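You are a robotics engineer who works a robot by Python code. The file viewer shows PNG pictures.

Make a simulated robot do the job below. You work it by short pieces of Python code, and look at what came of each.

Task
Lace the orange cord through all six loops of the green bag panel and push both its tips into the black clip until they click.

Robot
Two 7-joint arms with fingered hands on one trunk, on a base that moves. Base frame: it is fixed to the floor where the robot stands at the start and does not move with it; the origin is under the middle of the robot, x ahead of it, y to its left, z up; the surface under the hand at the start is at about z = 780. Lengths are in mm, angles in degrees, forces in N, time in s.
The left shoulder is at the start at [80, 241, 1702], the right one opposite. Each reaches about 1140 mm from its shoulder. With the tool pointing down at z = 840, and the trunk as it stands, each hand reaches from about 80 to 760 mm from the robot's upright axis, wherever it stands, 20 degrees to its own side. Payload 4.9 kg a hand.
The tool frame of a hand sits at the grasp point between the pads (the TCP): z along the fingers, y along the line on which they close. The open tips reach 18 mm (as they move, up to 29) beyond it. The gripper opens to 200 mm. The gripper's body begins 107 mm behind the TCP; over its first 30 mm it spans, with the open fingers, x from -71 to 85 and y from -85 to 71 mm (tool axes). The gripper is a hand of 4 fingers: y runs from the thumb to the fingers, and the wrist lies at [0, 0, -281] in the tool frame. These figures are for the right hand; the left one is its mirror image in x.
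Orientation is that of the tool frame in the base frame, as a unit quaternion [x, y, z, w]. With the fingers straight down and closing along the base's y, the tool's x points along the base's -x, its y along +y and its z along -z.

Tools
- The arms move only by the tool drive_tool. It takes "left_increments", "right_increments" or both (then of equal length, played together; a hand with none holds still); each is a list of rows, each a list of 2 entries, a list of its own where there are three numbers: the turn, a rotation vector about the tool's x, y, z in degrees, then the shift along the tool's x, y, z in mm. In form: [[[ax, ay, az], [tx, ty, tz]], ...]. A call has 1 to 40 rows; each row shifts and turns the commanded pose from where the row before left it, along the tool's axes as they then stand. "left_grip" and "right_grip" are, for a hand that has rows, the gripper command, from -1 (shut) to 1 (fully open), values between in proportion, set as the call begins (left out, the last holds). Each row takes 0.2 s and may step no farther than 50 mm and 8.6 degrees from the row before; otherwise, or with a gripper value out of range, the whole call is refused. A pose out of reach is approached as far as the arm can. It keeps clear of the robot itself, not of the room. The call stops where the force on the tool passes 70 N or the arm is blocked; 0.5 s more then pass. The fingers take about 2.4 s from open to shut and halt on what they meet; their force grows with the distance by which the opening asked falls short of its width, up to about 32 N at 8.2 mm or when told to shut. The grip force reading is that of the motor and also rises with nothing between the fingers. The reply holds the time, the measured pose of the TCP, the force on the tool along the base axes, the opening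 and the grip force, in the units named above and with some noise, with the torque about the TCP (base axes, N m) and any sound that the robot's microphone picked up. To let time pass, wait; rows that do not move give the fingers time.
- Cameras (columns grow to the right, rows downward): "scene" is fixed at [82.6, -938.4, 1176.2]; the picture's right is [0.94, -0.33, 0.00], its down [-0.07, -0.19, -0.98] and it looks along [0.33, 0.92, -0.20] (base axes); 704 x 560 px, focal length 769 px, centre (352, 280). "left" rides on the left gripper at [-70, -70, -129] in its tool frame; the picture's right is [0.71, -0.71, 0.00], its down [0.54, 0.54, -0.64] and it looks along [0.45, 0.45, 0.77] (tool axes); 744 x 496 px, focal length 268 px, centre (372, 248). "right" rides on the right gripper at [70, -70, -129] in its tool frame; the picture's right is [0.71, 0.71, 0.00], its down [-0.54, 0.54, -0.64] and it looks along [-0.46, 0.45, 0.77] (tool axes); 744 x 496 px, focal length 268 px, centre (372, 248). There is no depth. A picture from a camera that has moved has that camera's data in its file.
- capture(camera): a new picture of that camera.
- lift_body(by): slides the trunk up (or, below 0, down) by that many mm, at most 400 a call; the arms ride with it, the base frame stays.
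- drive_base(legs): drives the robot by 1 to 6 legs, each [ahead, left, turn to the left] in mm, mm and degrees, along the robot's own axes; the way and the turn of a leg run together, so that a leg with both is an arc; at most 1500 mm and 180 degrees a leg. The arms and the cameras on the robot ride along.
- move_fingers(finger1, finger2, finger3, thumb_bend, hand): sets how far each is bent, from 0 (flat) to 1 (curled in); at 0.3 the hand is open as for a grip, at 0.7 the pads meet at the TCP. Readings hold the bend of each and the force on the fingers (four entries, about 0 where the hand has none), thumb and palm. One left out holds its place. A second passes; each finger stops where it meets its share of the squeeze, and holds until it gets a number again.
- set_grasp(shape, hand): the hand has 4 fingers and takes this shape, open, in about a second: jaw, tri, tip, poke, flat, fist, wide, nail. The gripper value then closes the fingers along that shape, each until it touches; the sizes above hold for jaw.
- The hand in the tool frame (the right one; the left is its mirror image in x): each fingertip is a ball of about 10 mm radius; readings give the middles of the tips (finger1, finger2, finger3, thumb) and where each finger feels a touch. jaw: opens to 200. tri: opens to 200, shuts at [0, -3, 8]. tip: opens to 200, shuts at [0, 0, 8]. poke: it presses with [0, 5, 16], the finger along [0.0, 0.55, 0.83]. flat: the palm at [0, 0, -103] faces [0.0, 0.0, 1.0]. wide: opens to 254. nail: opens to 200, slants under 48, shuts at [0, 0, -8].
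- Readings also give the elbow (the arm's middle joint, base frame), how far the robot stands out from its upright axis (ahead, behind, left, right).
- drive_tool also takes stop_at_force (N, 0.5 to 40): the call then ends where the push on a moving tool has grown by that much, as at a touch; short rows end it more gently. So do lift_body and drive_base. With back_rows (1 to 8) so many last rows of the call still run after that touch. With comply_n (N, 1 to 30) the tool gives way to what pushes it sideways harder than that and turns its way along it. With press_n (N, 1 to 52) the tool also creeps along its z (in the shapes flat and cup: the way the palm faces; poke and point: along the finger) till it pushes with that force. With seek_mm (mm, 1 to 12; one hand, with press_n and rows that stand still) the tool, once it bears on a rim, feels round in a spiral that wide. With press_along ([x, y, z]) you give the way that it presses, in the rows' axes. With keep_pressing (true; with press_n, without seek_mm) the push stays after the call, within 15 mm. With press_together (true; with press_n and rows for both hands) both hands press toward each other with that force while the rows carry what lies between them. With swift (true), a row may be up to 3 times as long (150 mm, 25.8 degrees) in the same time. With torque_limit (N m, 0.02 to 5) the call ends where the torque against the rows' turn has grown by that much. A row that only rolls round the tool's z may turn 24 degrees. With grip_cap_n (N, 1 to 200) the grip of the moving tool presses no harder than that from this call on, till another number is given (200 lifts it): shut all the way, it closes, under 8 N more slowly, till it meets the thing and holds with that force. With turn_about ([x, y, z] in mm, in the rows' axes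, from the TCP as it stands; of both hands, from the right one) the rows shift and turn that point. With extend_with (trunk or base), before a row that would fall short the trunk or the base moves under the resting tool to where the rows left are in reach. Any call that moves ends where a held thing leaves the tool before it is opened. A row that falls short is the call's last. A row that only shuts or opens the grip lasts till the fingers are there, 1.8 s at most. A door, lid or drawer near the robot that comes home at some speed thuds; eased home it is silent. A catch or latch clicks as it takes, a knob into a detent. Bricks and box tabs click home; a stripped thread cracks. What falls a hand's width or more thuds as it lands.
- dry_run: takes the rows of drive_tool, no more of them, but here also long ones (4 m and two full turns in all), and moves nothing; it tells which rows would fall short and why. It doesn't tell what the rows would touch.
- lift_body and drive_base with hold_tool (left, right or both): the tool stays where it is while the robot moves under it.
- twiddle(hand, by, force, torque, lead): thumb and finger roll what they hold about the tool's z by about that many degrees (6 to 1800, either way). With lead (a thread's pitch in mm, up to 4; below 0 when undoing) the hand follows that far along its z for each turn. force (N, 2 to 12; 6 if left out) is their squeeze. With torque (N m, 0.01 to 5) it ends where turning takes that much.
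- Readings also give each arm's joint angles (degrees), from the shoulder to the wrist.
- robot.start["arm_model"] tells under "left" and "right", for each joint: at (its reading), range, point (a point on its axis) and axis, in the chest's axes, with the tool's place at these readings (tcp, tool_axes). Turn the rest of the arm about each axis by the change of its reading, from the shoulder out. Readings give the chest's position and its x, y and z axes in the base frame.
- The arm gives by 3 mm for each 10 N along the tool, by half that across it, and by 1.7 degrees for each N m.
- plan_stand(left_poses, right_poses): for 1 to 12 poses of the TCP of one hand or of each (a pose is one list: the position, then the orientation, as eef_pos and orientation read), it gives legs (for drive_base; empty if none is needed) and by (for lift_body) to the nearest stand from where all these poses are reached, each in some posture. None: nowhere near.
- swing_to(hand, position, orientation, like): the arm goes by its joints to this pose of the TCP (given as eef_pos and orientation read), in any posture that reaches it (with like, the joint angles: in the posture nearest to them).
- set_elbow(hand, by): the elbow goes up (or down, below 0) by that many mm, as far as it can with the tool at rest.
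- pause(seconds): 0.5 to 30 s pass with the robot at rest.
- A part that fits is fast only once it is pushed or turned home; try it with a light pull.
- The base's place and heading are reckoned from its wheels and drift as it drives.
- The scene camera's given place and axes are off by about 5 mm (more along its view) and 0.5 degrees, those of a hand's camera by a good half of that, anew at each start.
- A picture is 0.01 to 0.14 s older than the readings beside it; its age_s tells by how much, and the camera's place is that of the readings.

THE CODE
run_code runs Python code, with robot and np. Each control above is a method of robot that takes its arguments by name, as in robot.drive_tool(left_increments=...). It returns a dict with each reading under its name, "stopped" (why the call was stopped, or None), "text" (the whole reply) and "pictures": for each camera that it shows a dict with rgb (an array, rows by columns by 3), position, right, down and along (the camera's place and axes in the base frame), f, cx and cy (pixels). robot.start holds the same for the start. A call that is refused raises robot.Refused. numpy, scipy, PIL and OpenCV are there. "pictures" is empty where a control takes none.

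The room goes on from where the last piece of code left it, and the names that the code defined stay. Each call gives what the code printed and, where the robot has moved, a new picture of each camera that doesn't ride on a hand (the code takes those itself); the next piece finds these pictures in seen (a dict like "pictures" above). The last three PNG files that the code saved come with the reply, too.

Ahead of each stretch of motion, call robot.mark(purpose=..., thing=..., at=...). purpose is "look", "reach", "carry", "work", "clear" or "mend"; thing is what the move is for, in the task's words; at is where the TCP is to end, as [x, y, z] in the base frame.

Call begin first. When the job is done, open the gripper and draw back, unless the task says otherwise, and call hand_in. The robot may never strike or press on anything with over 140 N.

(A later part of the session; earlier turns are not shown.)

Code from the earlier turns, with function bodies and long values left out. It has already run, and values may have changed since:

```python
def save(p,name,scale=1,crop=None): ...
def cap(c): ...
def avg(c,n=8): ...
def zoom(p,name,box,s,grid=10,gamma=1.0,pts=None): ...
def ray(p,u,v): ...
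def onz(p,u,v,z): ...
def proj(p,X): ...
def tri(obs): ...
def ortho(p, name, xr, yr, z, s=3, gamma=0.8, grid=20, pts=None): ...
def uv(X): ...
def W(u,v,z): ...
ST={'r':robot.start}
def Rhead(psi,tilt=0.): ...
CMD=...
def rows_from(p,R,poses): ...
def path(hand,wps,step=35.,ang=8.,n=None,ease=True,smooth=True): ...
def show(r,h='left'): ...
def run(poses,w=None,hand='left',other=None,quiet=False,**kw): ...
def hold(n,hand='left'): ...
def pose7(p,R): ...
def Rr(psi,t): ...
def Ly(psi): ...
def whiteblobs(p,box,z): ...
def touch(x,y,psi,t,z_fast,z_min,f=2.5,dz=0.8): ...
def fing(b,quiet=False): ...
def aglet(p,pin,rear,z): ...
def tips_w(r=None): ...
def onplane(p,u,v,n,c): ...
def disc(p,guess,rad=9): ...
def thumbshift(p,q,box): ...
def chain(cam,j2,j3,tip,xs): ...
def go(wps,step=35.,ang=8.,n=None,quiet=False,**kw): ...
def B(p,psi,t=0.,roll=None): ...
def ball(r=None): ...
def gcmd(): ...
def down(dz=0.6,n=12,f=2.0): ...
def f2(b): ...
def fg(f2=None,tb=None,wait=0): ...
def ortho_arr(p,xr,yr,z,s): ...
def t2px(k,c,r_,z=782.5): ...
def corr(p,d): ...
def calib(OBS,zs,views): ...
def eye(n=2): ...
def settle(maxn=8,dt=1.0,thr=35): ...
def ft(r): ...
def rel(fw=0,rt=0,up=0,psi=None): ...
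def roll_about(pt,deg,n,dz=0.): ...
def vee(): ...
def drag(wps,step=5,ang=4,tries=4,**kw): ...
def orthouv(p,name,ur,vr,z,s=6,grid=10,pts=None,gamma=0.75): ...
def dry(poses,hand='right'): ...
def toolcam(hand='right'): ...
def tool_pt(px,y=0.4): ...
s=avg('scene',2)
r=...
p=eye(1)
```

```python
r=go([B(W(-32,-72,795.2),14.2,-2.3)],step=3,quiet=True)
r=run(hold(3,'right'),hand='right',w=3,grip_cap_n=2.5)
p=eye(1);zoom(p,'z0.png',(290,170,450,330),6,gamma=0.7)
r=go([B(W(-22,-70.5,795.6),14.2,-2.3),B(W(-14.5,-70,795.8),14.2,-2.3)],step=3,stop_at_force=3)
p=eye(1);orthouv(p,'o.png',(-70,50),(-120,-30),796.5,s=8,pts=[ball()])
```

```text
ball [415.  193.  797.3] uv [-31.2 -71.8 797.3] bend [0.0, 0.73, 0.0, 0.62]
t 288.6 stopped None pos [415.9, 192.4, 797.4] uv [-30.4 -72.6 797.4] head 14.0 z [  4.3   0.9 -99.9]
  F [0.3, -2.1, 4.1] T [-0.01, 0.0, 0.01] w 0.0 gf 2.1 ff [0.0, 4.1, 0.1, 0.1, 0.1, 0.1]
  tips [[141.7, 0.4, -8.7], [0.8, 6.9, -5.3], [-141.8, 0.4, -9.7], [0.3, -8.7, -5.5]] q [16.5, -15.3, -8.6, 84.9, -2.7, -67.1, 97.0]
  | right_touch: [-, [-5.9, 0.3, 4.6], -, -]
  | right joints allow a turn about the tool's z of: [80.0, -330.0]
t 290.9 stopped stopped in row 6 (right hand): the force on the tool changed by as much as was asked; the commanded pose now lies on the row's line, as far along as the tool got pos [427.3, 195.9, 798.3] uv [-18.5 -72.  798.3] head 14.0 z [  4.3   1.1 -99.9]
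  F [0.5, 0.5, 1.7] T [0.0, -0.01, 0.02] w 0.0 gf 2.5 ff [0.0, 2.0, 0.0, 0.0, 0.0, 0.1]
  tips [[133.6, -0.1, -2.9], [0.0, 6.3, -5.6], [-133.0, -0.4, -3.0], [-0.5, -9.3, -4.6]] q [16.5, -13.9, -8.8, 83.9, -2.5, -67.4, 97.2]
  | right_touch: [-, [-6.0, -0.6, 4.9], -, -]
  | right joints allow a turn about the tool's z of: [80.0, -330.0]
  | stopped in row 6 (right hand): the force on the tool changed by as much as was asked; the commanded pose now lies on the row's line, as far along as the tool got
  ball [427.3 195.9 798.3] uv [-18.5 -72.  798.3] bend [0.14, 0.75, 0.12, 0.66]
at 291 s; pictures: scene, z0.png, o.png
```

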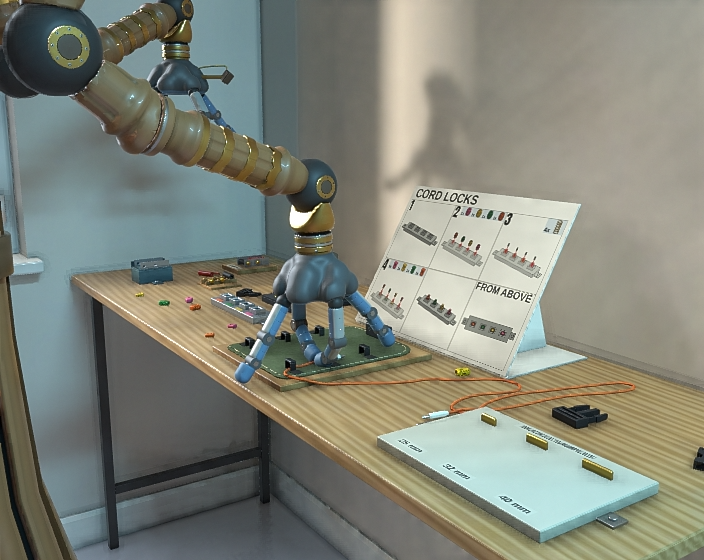

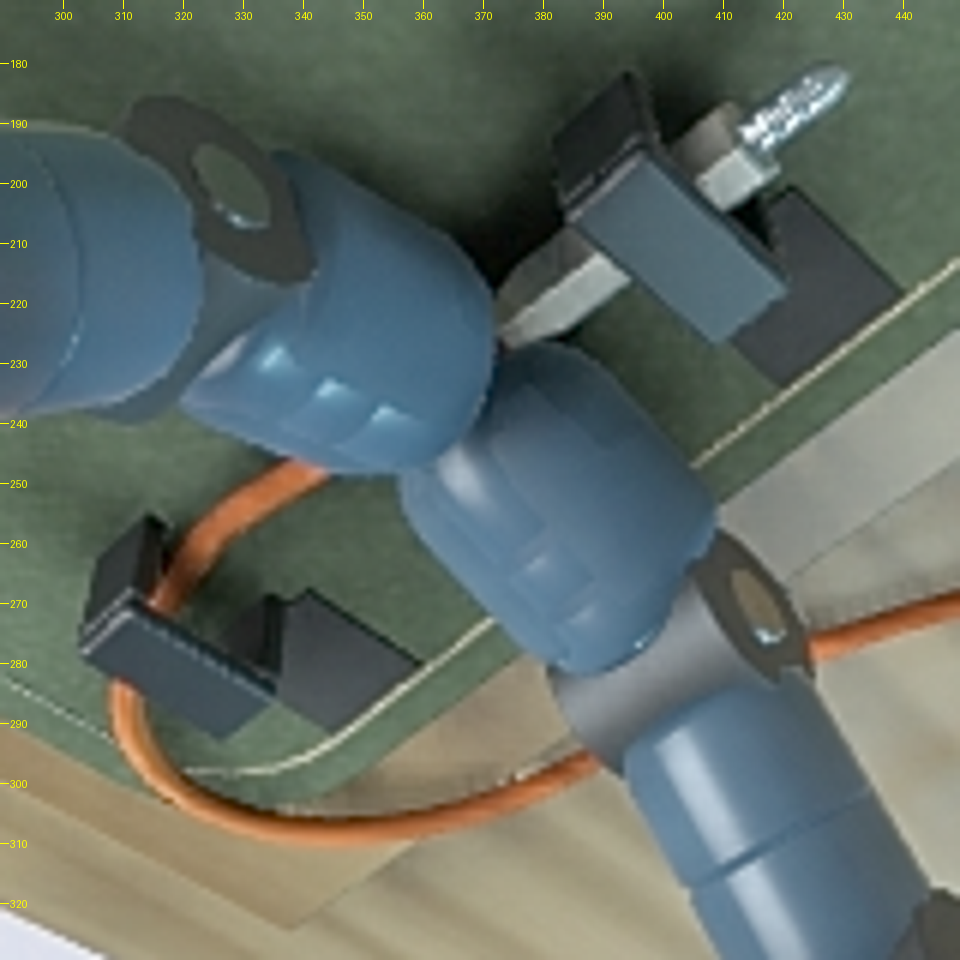

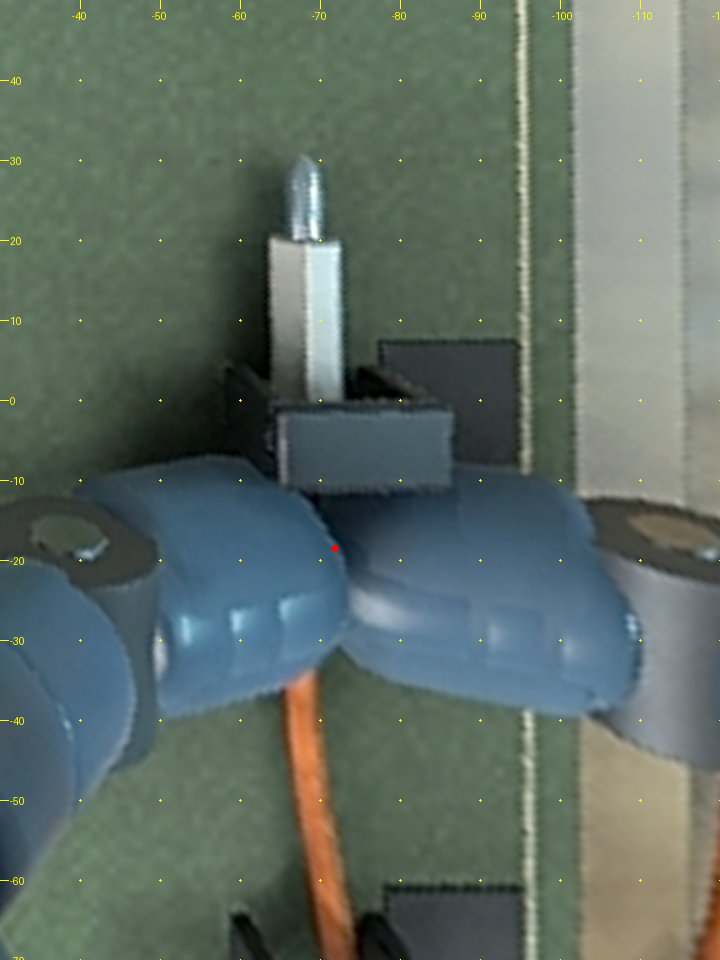

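```python
r=go([B(W(-14.8,-70.5,798.6),14.2,-2.3)],step=2,stop_at_force=4,quiet=True)
P,R=CMD['right']
r=run([(P,R),(P,R),(P+[-.5,0,0],R)],hand='right',w=17,quiet=True)
r=robot.pause(seconds=0.5);ST['r']=r
p=eye(1);orthouv(p,'o0.png',(-60,50),(-120,-30),796.5,s=6,pts=[ball()])
robot.mark(purpose='reach',thing='tip of the orange cord beyond loop R2',at=W(15,-70,795).tolist())
r=go([B(W(-16.5,-70,809),14.2,-2.3),B(W(-10,-70,813.5),14.2,-2),B(W(10,-70,813.5),14.2,-1),B(W(15.5,-70,808),14.2,-0.5),B(W(15.5,-70,800),14.2,0)],step=9)
p=eye(2);orthouv(p,'o.png',(-40,50),(-115,-25),796.5,s=8,pts=[ball()])
```

```text
STOPPED stopped in row 3 (right hand): the force on the tool changed by as much as was asked; the commanded pose now lies on the row's line, as far along as the tool got
  ball [426.5 197.7 797.9] uv [-18.9 -70.  797.9] bend [0.14, 0.75, 0.12, 0.66]
t 297.2 stopped None pos [459.6, 206.5, 799.0] uv [ 15.4 -69.6 799. ] head 14.6 z [  -0.2    0.4 -100. ]
  F [0.3, -0.1, 0.2] T [-0.02, -0.02, 0.0] w 17.7 gf 0.1 ff [0.0, 0.1, 0.0, 0.1, 0.1, 0.0]
  tips [[145.6, 0.1, -12.1], [0.1, 18.5, -7.6], [-146.4, -0.6, -13.2], [0.1, -17.6, -8.2]] q [16.5, -8.1, -9.3, 79.0, -1.0, -71.0, 96.7]
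  | right joints allow a turn about the tool's z of: [80.0, -270.0]
  ball [459.6 206.5 799. ] uv [ 15.4 -69.6 799. ] bend [0.0, 0.72, 0.0, 0.61]
at 297 s; pictures: scene, o0.png, o.png
```

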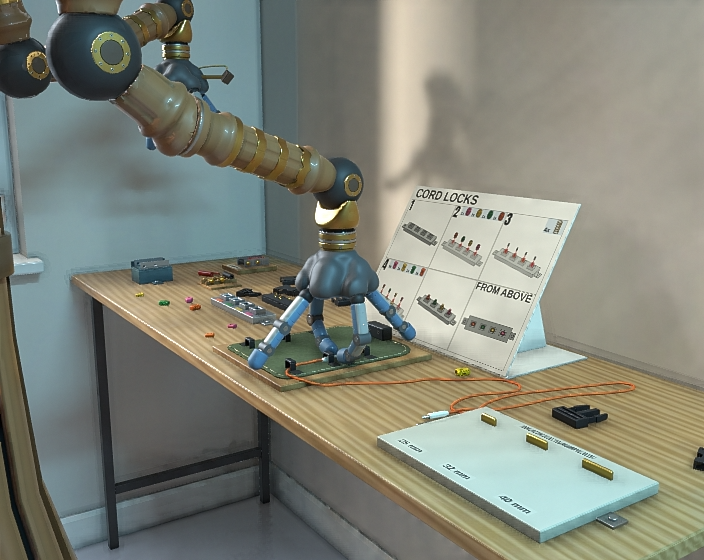

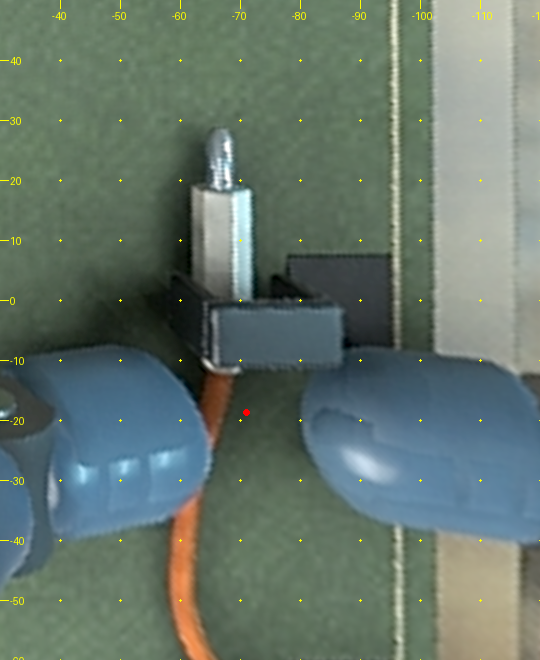

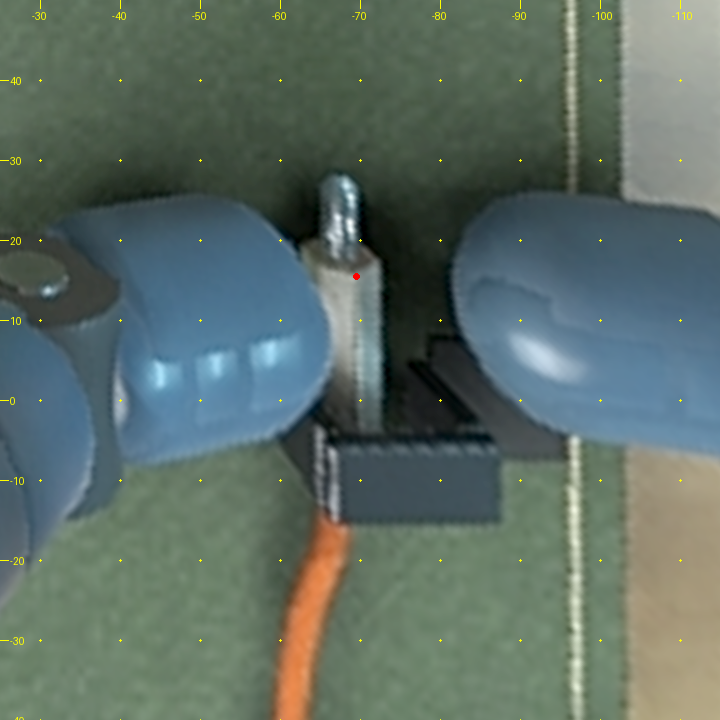

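```python
p=eye(4);save(p,'r.png',2);orthouv(p,'o.png',(40,220),(-200,40),792.5,s=5);orthouv(p,'o2.png',(120,260),(-300,0),780,s=4,grid=20)
```

```text
at 297 s; pictures: r.png, o.png, o2.png
```

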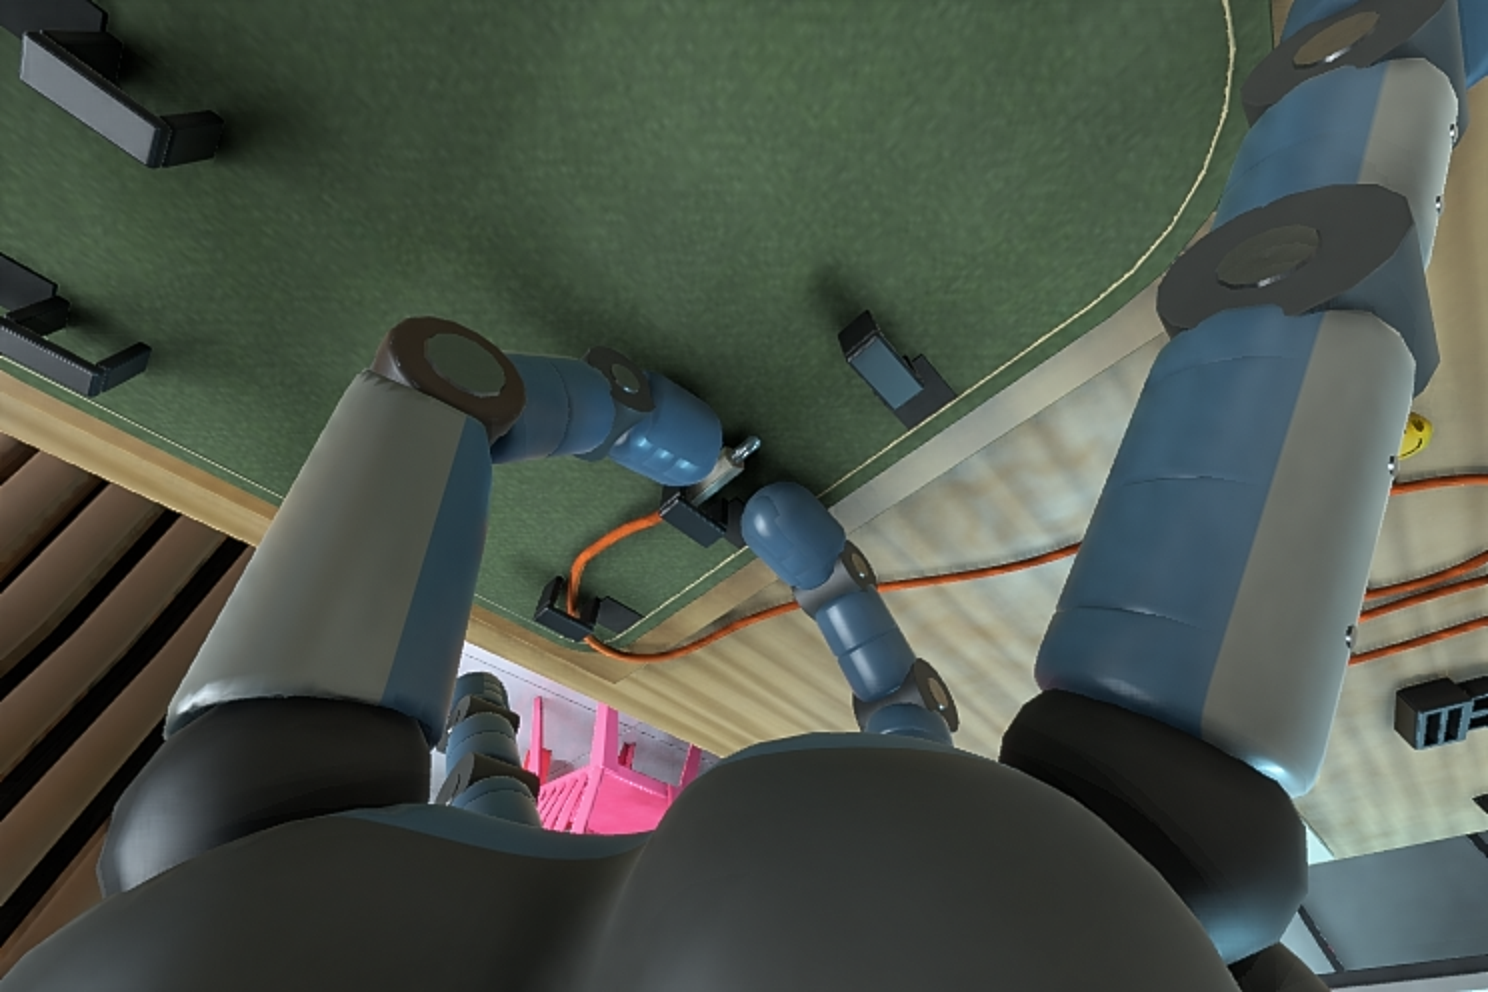

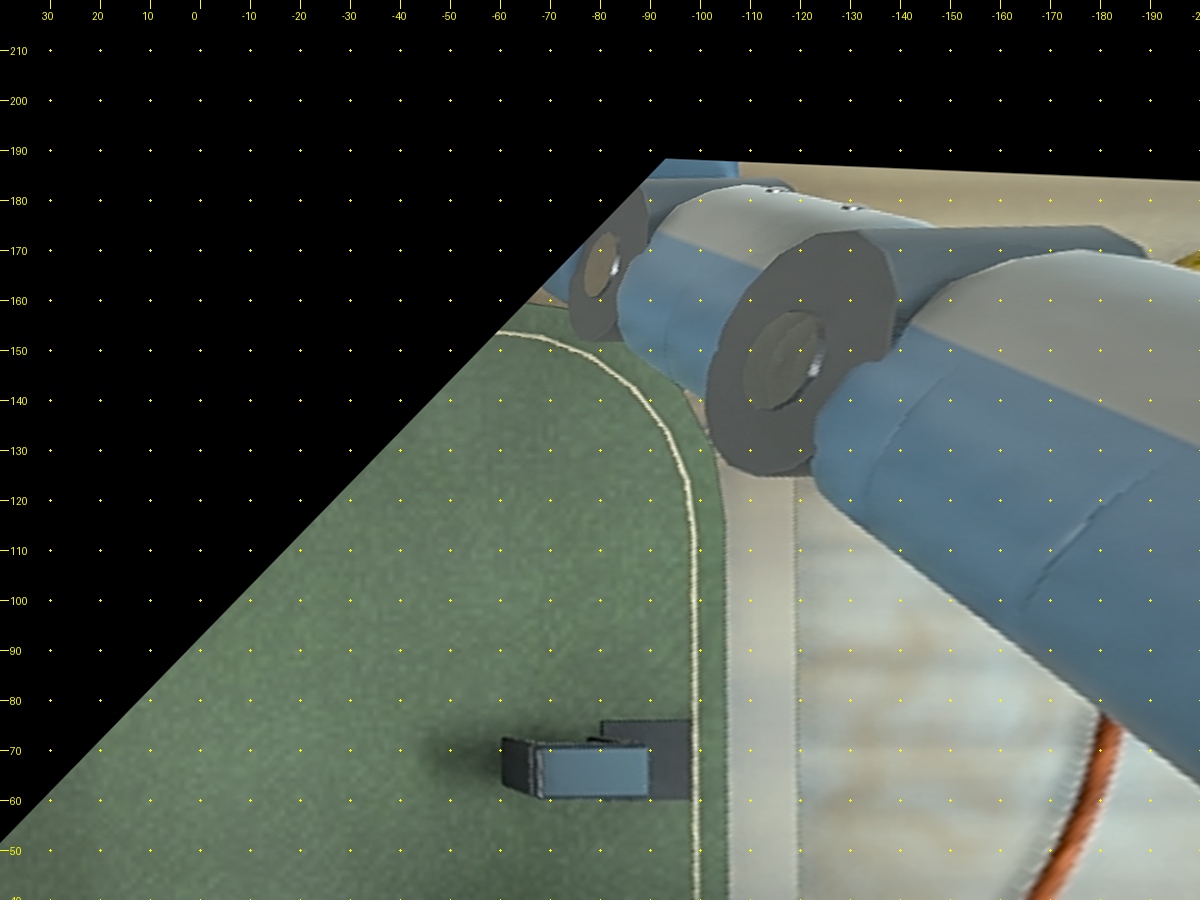

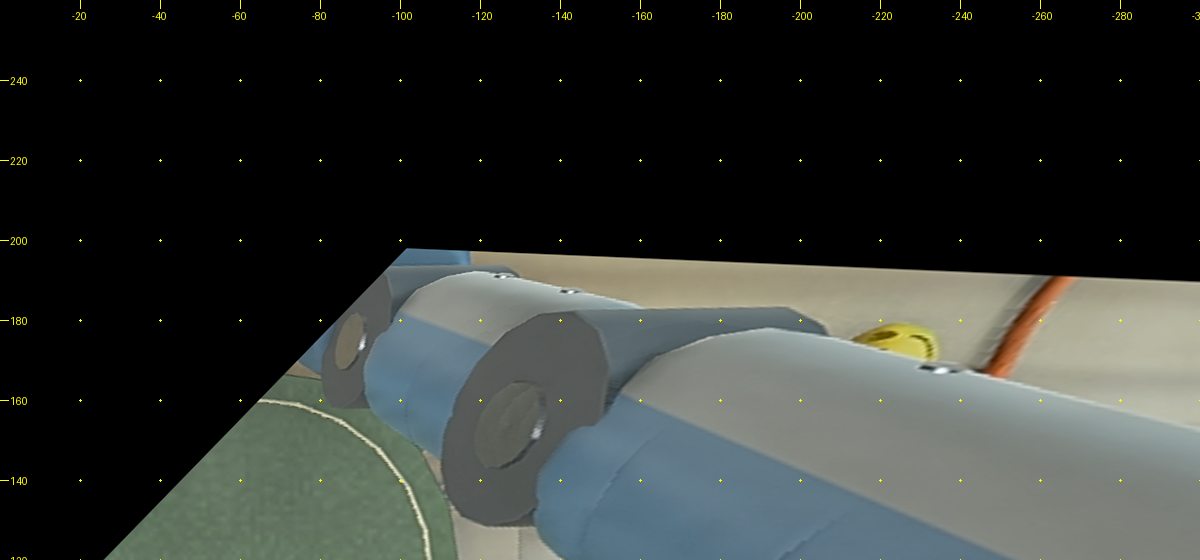

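```python
r=go([B(W(14.3,-67.8,795.3),14.2,0)],step=1.5,stop_at_force=2,quiet=True)
r=run(hold(5,'right'),hand='right',w=0,grip_cap_n=2.8)
p=eye(1);zoom(p,'z.png',(310,170,450,300),6,gamma=0.7)
```

```text
ball [458.4 208.5 794.6] uv [ 14.7 -67.4 794.6] bend [0.0, 0.72, 0.0, 0.61]
t 300.1 stopped None pos [458.5, 208.4, 794.9] uv [ 14.8 -67.5 794.9] head 14.7 z [  -0.1    0.8 -100. ]
  F [0.9, 0.2, 1.5] T [0.01, -0.13, -0.02] w 2.1 gf 2.6 ff [1.1, 1.7, 0.5, 0.0, 1.7, 0.0]
  tips [[138.3, 0.5, -5.9], [-0.2, 10.9, -7.8], [-134.9, -0.3, -3.9], [-0.3, -9.9, -8.1]] q [16.3, -8.0, -9.5, 78.3, -1.1, -70.3, 97.1]
  | right_touch: [[137.9, 0.6, 1.4], [0.6, 4.5, -3.3], [-133.2, 0.7, 4.0], [0.5, -1.7, -3.9]]
  | right joints allow a turn about the tool's z of: [70.0, -270.0]
at 300 s; pictures: scene, z.png
```

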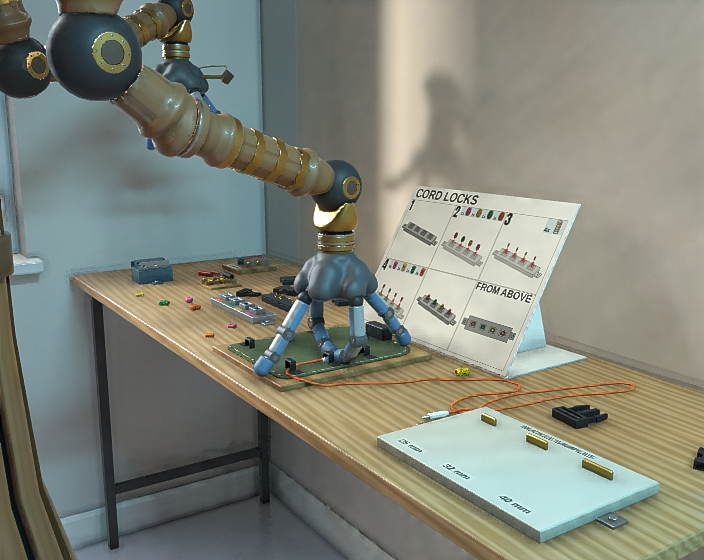

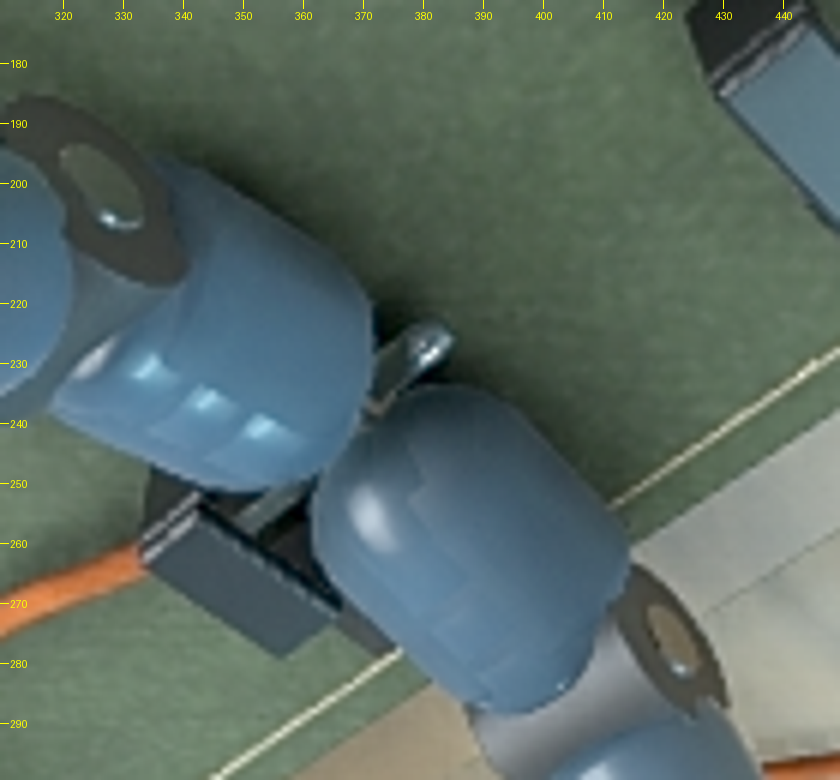

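```python
robot.mark(purpose='work',thing='orange cord through loop R2',at=W(50,-67,799).tolist())
r=go([B(W(19,-68,797.5),14.2,0),B(W(31,-68,799),12,0),B(W(42,-66.5,799.3),5.5,0),B(W(48,-66.5,799.3),5.2,0)],step=3.5,ang=2.5)
p=eye(2);zoom(p,'z.png',(280,170,450,320),6,gamma=0.7);orthouv(p,'o.png',(-20,90),(-115,-25),798.5,s=8,pts=[ball()]);s=avg('scene',2);zoom(s,'s.png',(245,300,445,400),7,gamma=0.7)
```

```text
t 302.6 stopped None pos [491.3, 217.2, 798.4] uv [ 48.8 -67.  798.4] head 5.6 z [  -0.4   -0.  -100. ]
  F [0.1, -0.2, -0.3] T [-0.01, -0.02, 0.02] w 1.9 gf 2.5 ff [0.1, 1.7, 0.0, 0.0, 1.5, 0.0]
  tips [[131.6, 0.2, -2.7], [-0.2, 10.9, -7.8], [-137.2, 0.3, -5.1], [0.2, -9.5, -8.0]] q [16.6, -3.8, -10.4, 74.8, -0.6, -71.2, 106.7]
  | right_touch: [-, [-1.1, 3.6, -2.9], -, [-0.5, -1.6, -3.3]]
  | right joints allow a turn about the tool's z of: [60.0, -280.0]
  ball [491.3 217.2 798.4] uv [ 48.8 -67.  798.4] bend [0.15, 0.74, 0.1, 0.65]
at 303 s; pictures: scene, z.png, o.png, s.png
```

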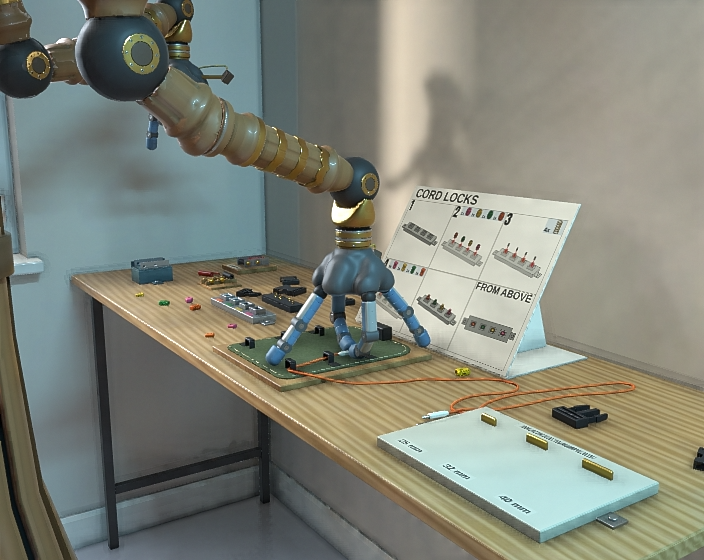

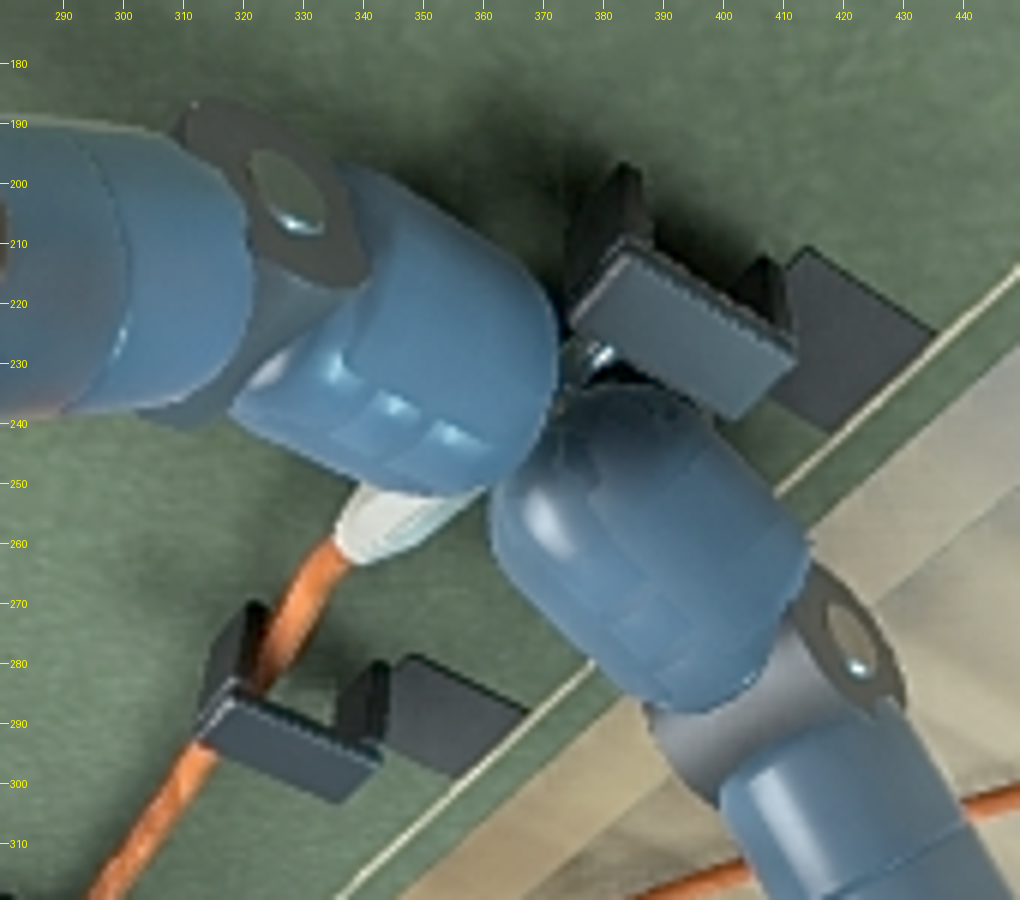

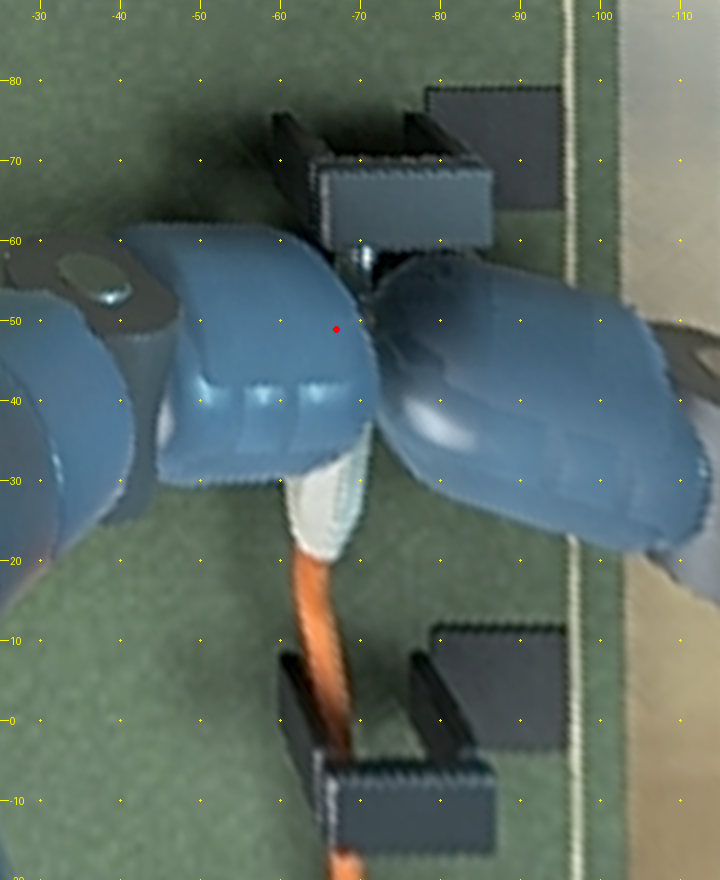

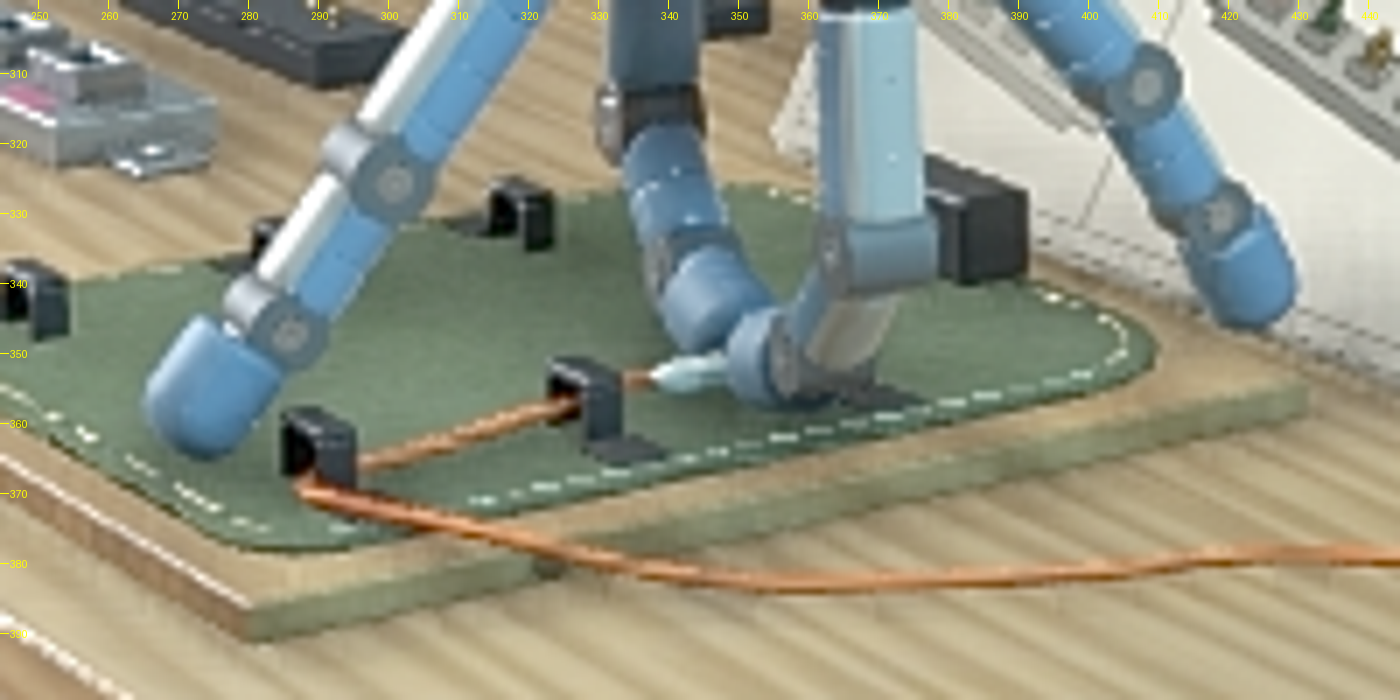

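```python
robot.mark(purpose='work',thing='orange cord through loop R3',at=W(51,-67,797).tolist())
r=go([B(W(51.2,-66.8,797.0),5.2,0)],step=1.5,quiet=True,stop_at_force=3)
ps=[B(W(u,-66.8+(51-u)*0.156*0.7,z),5.2,0) for u,z in [(51,796.8),(50.5,796.3),(48,796),(44,795.8),(40,795.7),(37,795.7)]]
r=run(ps,hand='right',w=12)
r=robot.pause(seconds=0.6);ST['r']=r;ft(r)
p=eye(1);zoom(p,'z.png',(280,170,450,320),6,gamma=0.7);orthouv(p,'o.png',(-20,90),(-115,-25),796.5,s=8,pts=[ball()])
```

```text
ball [492.6 217.8 796.3] uv [ 50.2 -66.7 796.3] bend [0.15, 0.74, 0.1, 0.65]
t 305.9 stopped None pos [480.4, 215.9, 795.6] uv [ 37.9 -65.6 795.6] head 5.6 z [  -0.6   -0.  -100. ]
  F [-0.4, 0.7, 0.3] T [-0.01, -0.02, -0.03] w 12.3 gf 0.0 ff [0.0, 0.0, 0.1, 0.1, 0.1, 0.0]
  tips [[146.5, 0.1, -14.1], [-0.3, 15.6, -8.3], [-145.4, -0.4, -12.9], [0.0, -14.8, -8.2]] q [16.5, -4.9, -10.3, 75.5, -0.8, -70.8, 106.8]
  | right joints allow a turn about the tool's z of: [60.0, -280.0]
306.5 None nail [0.0, 0.73, 0.0, 0.62] [[146.5, 0.1, -14.1], [-0.3, 15.6, -8.3], [-145.4, -0.4, -12.9], [0.0, -14.8, -8.2]] [0.0, 0.1, 0.0, 0.0, 0.0, 0.0] 12.3
at 307 s; pictures: scene, z.png, o.png
```

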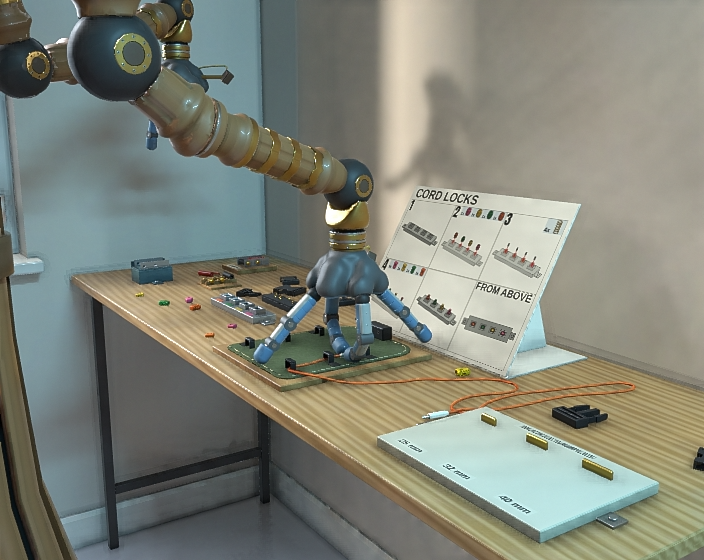

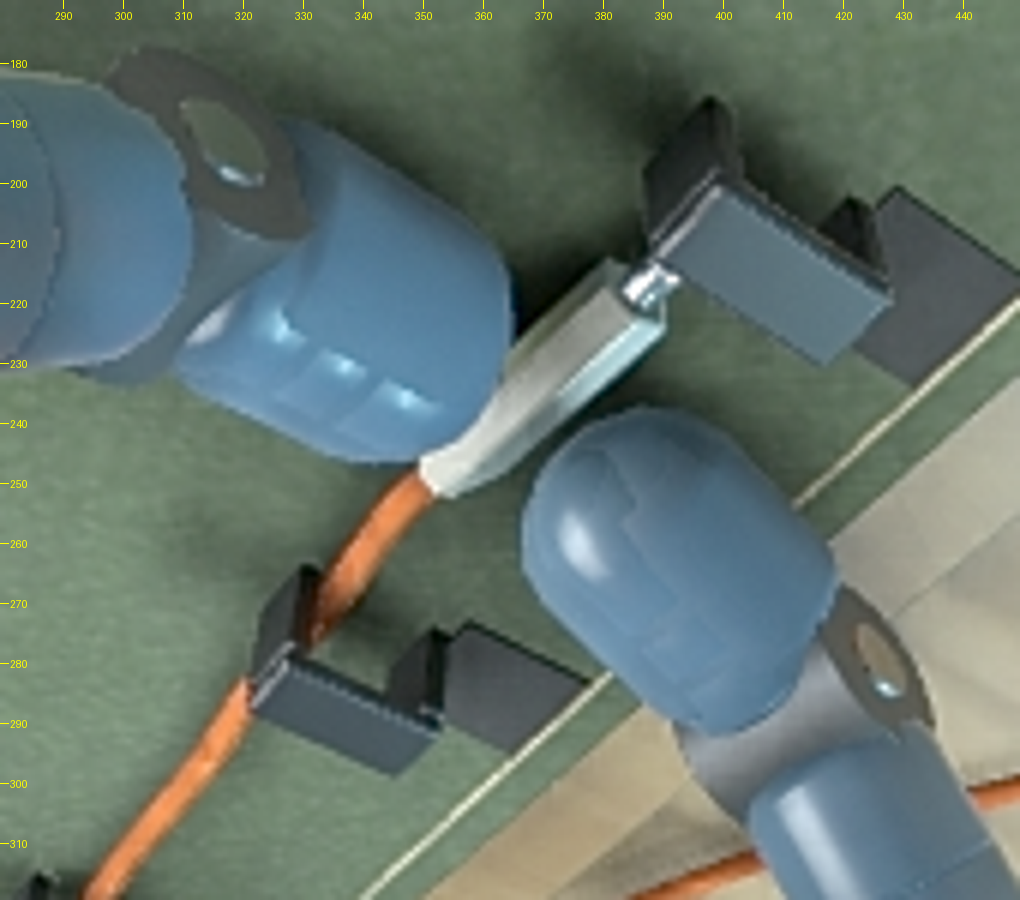

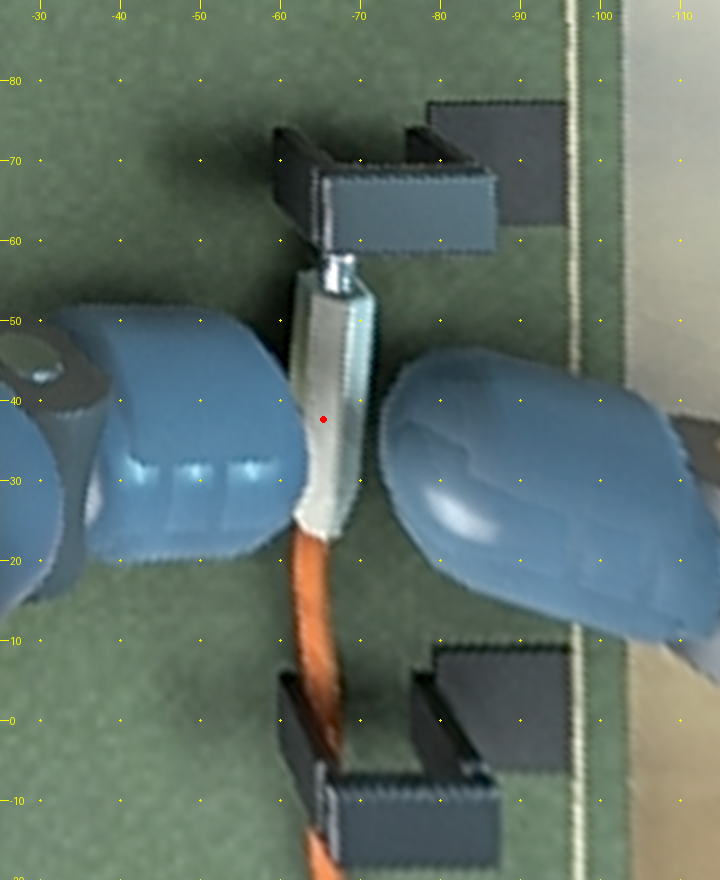

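```python
r=go([B(W(19.5,-64.5,795.6),5.2,0)],step=5,quiet=True)
r=run(hold(3,'right'),hand='right',w=3,grip_cap_n=2.5)
p=eye(1);zoom(p,'z0.png',(290,150,460,310),5,gamma=0.7)
r=go([B(W(25,-66,796.6),5.2,0),B(W(33,-66.8,796.8),5.2,0)],step=3,stop_at_force=5)
p=eye(1);orthouv(p,'o.png',(-10,100),(-115,-25),796.5,s=8,pts=[ball()])
```

```text
ball [462.6 211.7 795. ] uv [ 19.6 -65.3 795. ] bend [0.0, 0.73, 0.0, 0.62]
t 309.9 stopped None pos [462.0, 212.8, 796.4] uv [ 19.3 -64.1 796.4] head 5.6 z [   0.    0. -100.]
  F [0.4, 0.4, 1.1] T [0.03, -0.13, -0.03] w 0.0 gf 2.2 ff [1.0, 0.3, 0.1, 0.0, 0.2, 0.0]
  tips [[137.4, 0.6, -5.8], [0.2, 9.0, -7.8], [-135.4, 0.4, -3.7], [-0.5, -9.4, -6.9]] q [16.5, -7.4, -10.2, 77.9, -1.3, -70.5, 106.9]
  | right_touch: [[136.4, -0.3, 2.8], [5.1, 1.3, -4.1], -, -]
  | right joints allow a turn about the tool's z of: [60.0, -280.0]
t 311.3 stopped None pos [473.5, 212.1, 795.3] uv [ 30.2 -67.6 795.3] head 5.6 z [  -0.6   -0.2 -100. ]
  F [-4.2, -0.9, -0.5] T [0.0, 0.0, 0.0] w 0.0 gf 2.2 ff [0.3, 1.0, 0.1, 0.0, 1.3, 0.1]
  tips [[135.3, -0.4, -4.3], [-1.4, 7.3, -7.2], [-134.7, -0.3, -5.1], [0.5, -7.5, -7.1]] q [16.6, -5.8, -10.1, 76.4, -0.9, -71.0, 106.6]
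  | right_touch: [-, [3.0, 2.8, -2.3], -, [5.5, -2.1, 1.0]]
  | right joints allow a turn about the tool's z of: [60.0, -280.0]
  ball [473.5 212.1 795.3] uv [ 30.2 -67.6 795.3] bend [0.13, 0.75, 0.12, 0.65]
at 311 s; pictures: scene, z0.png, o.png
```

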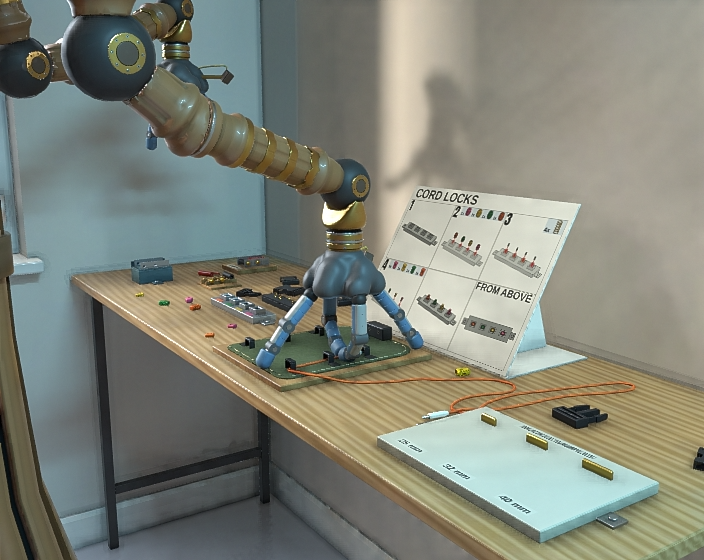

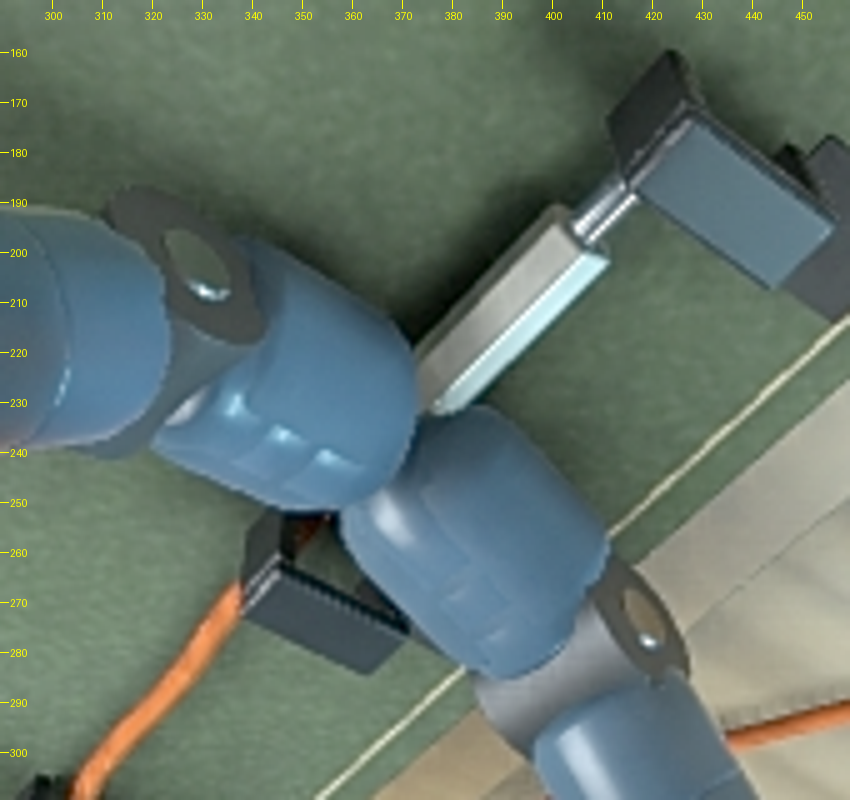

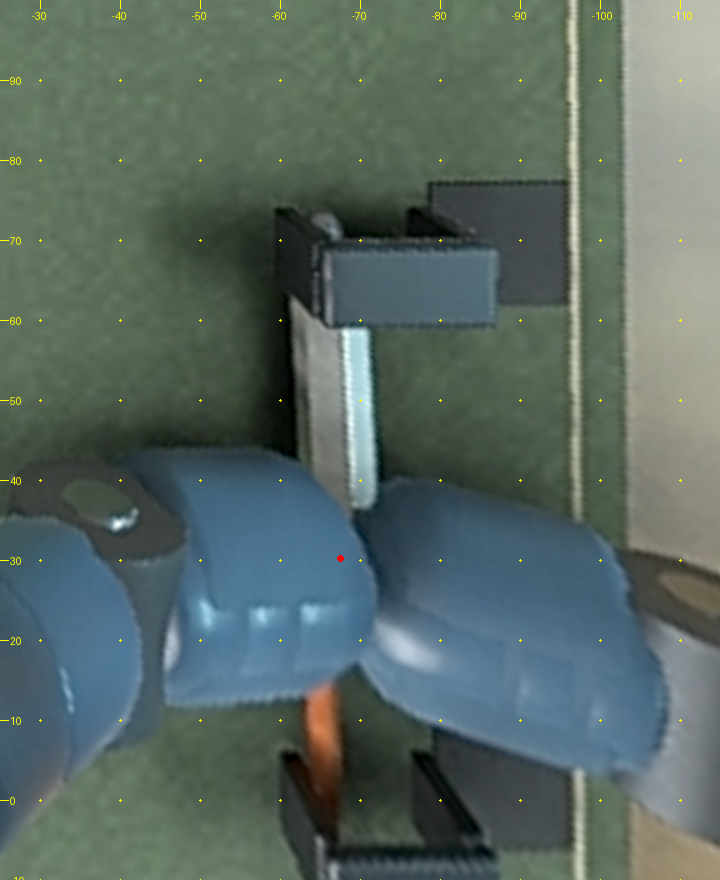

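```python
r=go([B(W(28,-67.5,796.8),5.2,0),B(W(27.5,-71,797),4.2,0)],step=2,quiet=True)
p=eye(1);orthouv(p,'o.png',(-10,100),(-115,-25),796.5,s=8,pts=[ball()]);show(r,'right')
```

```text
ball [474.  210.9 798.8] uv [ 30.4 -68.9 798.8] bend [0.13, 0.75, 0.13, 0.65]
t 312.6 stopped None pos [474.0, 210.9, 798.8] uv [ 30.4 -68.9 798.8] head 4.7 z [  -0.6   -0.  -100. ]
  F [0.3, 0.1, 0.2] T [0.01, -0.02, 0.01] w 0.0 gf 2.8 ff [0.1, 0.3, 0.1, 0.0, 0.5, 0.0]
  tips [[135.3, -0.4, -4.3], [-1.4, 7.3, -7.2], [-134.1, 0.1, -3.7], [0.5, -7.5, -7.1]] q [16.8, -6.0, -9.9, 77.0, -0.9, -71.3, 106.9]
  | right_touch: [-, [2.7, 1.1, -3.1], -, [4.5, -1.1, -1.3]]
  | right joints allow a turn about the tool's z of: [60.0, -280.0]
at 313 s; pictures: scene, o.png
```

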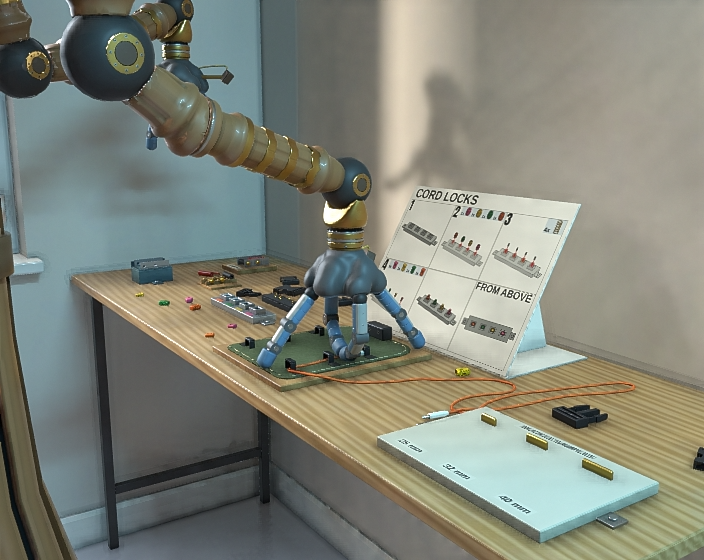

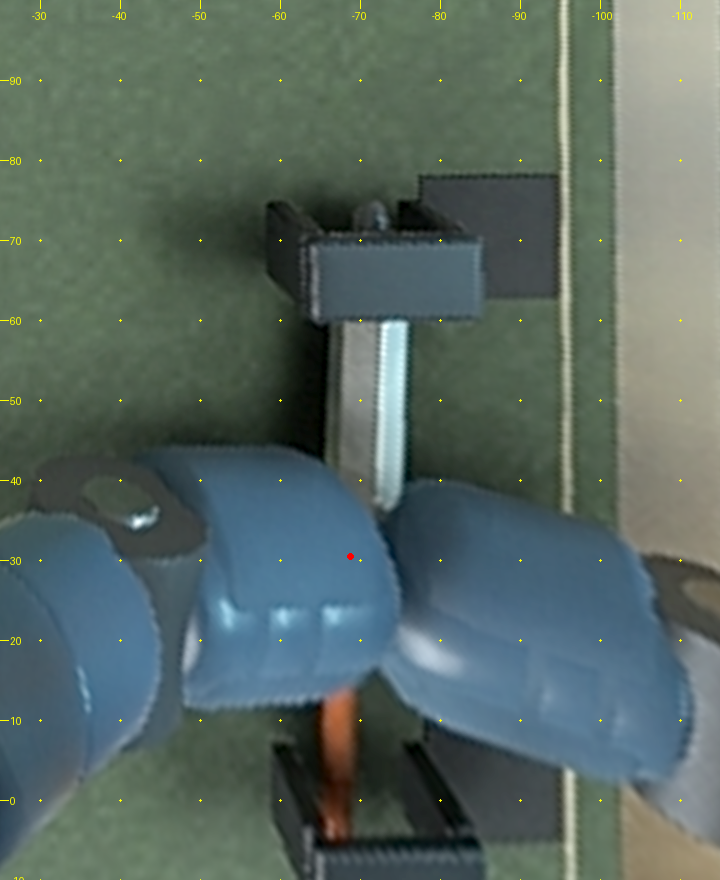

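```python
r=go([B(W(34,-69.5,796.6),4.2,0),B(W(44,-68,796.6),4.2,0),B(W(53.5,-67.5,796.6),4.2,0)],step=3,stop_at_force=4)
p=eye(1);orthouv(p,'o.png',(10,120),(-115,-25),796.5,s=8,pts=[ball()]);s=avg('scene',2);zoom(s,'s.png',(245,300,445,400),7,gamma=0.7)
```

```text
t 315.0 stopped None pos [495.4, 219.3, 797.5] uv [ 53.2 -66.  797.5] head 4.8 z [  -1.2   -0.1 -100. ]
  F [-3.1, -1.3, 0.2] T [0.0, -0.01, -0.02] w 0.0 gf 2.3 ff [0.0, 0.6, 0.1, 0.0, 2.9, 0.0]
  tips [[135.3, -0.4, -4.3], [-1.4, 7.3, -7.2], [-134.1, 0.1, -3.7], [0.5, -7.5, -7.1]] q [16.4, -2.7, -10.4, 73.5, -0.3, -71.3, 107.7]
  | right_touch: [-, [3.4, 2.3, -3.0], -, [8.4, -7.1, -8.6]]
  | right joints allow a turn about the tool's z of: [60.0, -280.0]
  ball [495.4 219.3 797.5] uv [ 53.2 -66.  797.5] bend [0.13, 0.75, 0.13, 0.65]
at 315 s; pictures: scene, o.png, s.png
```

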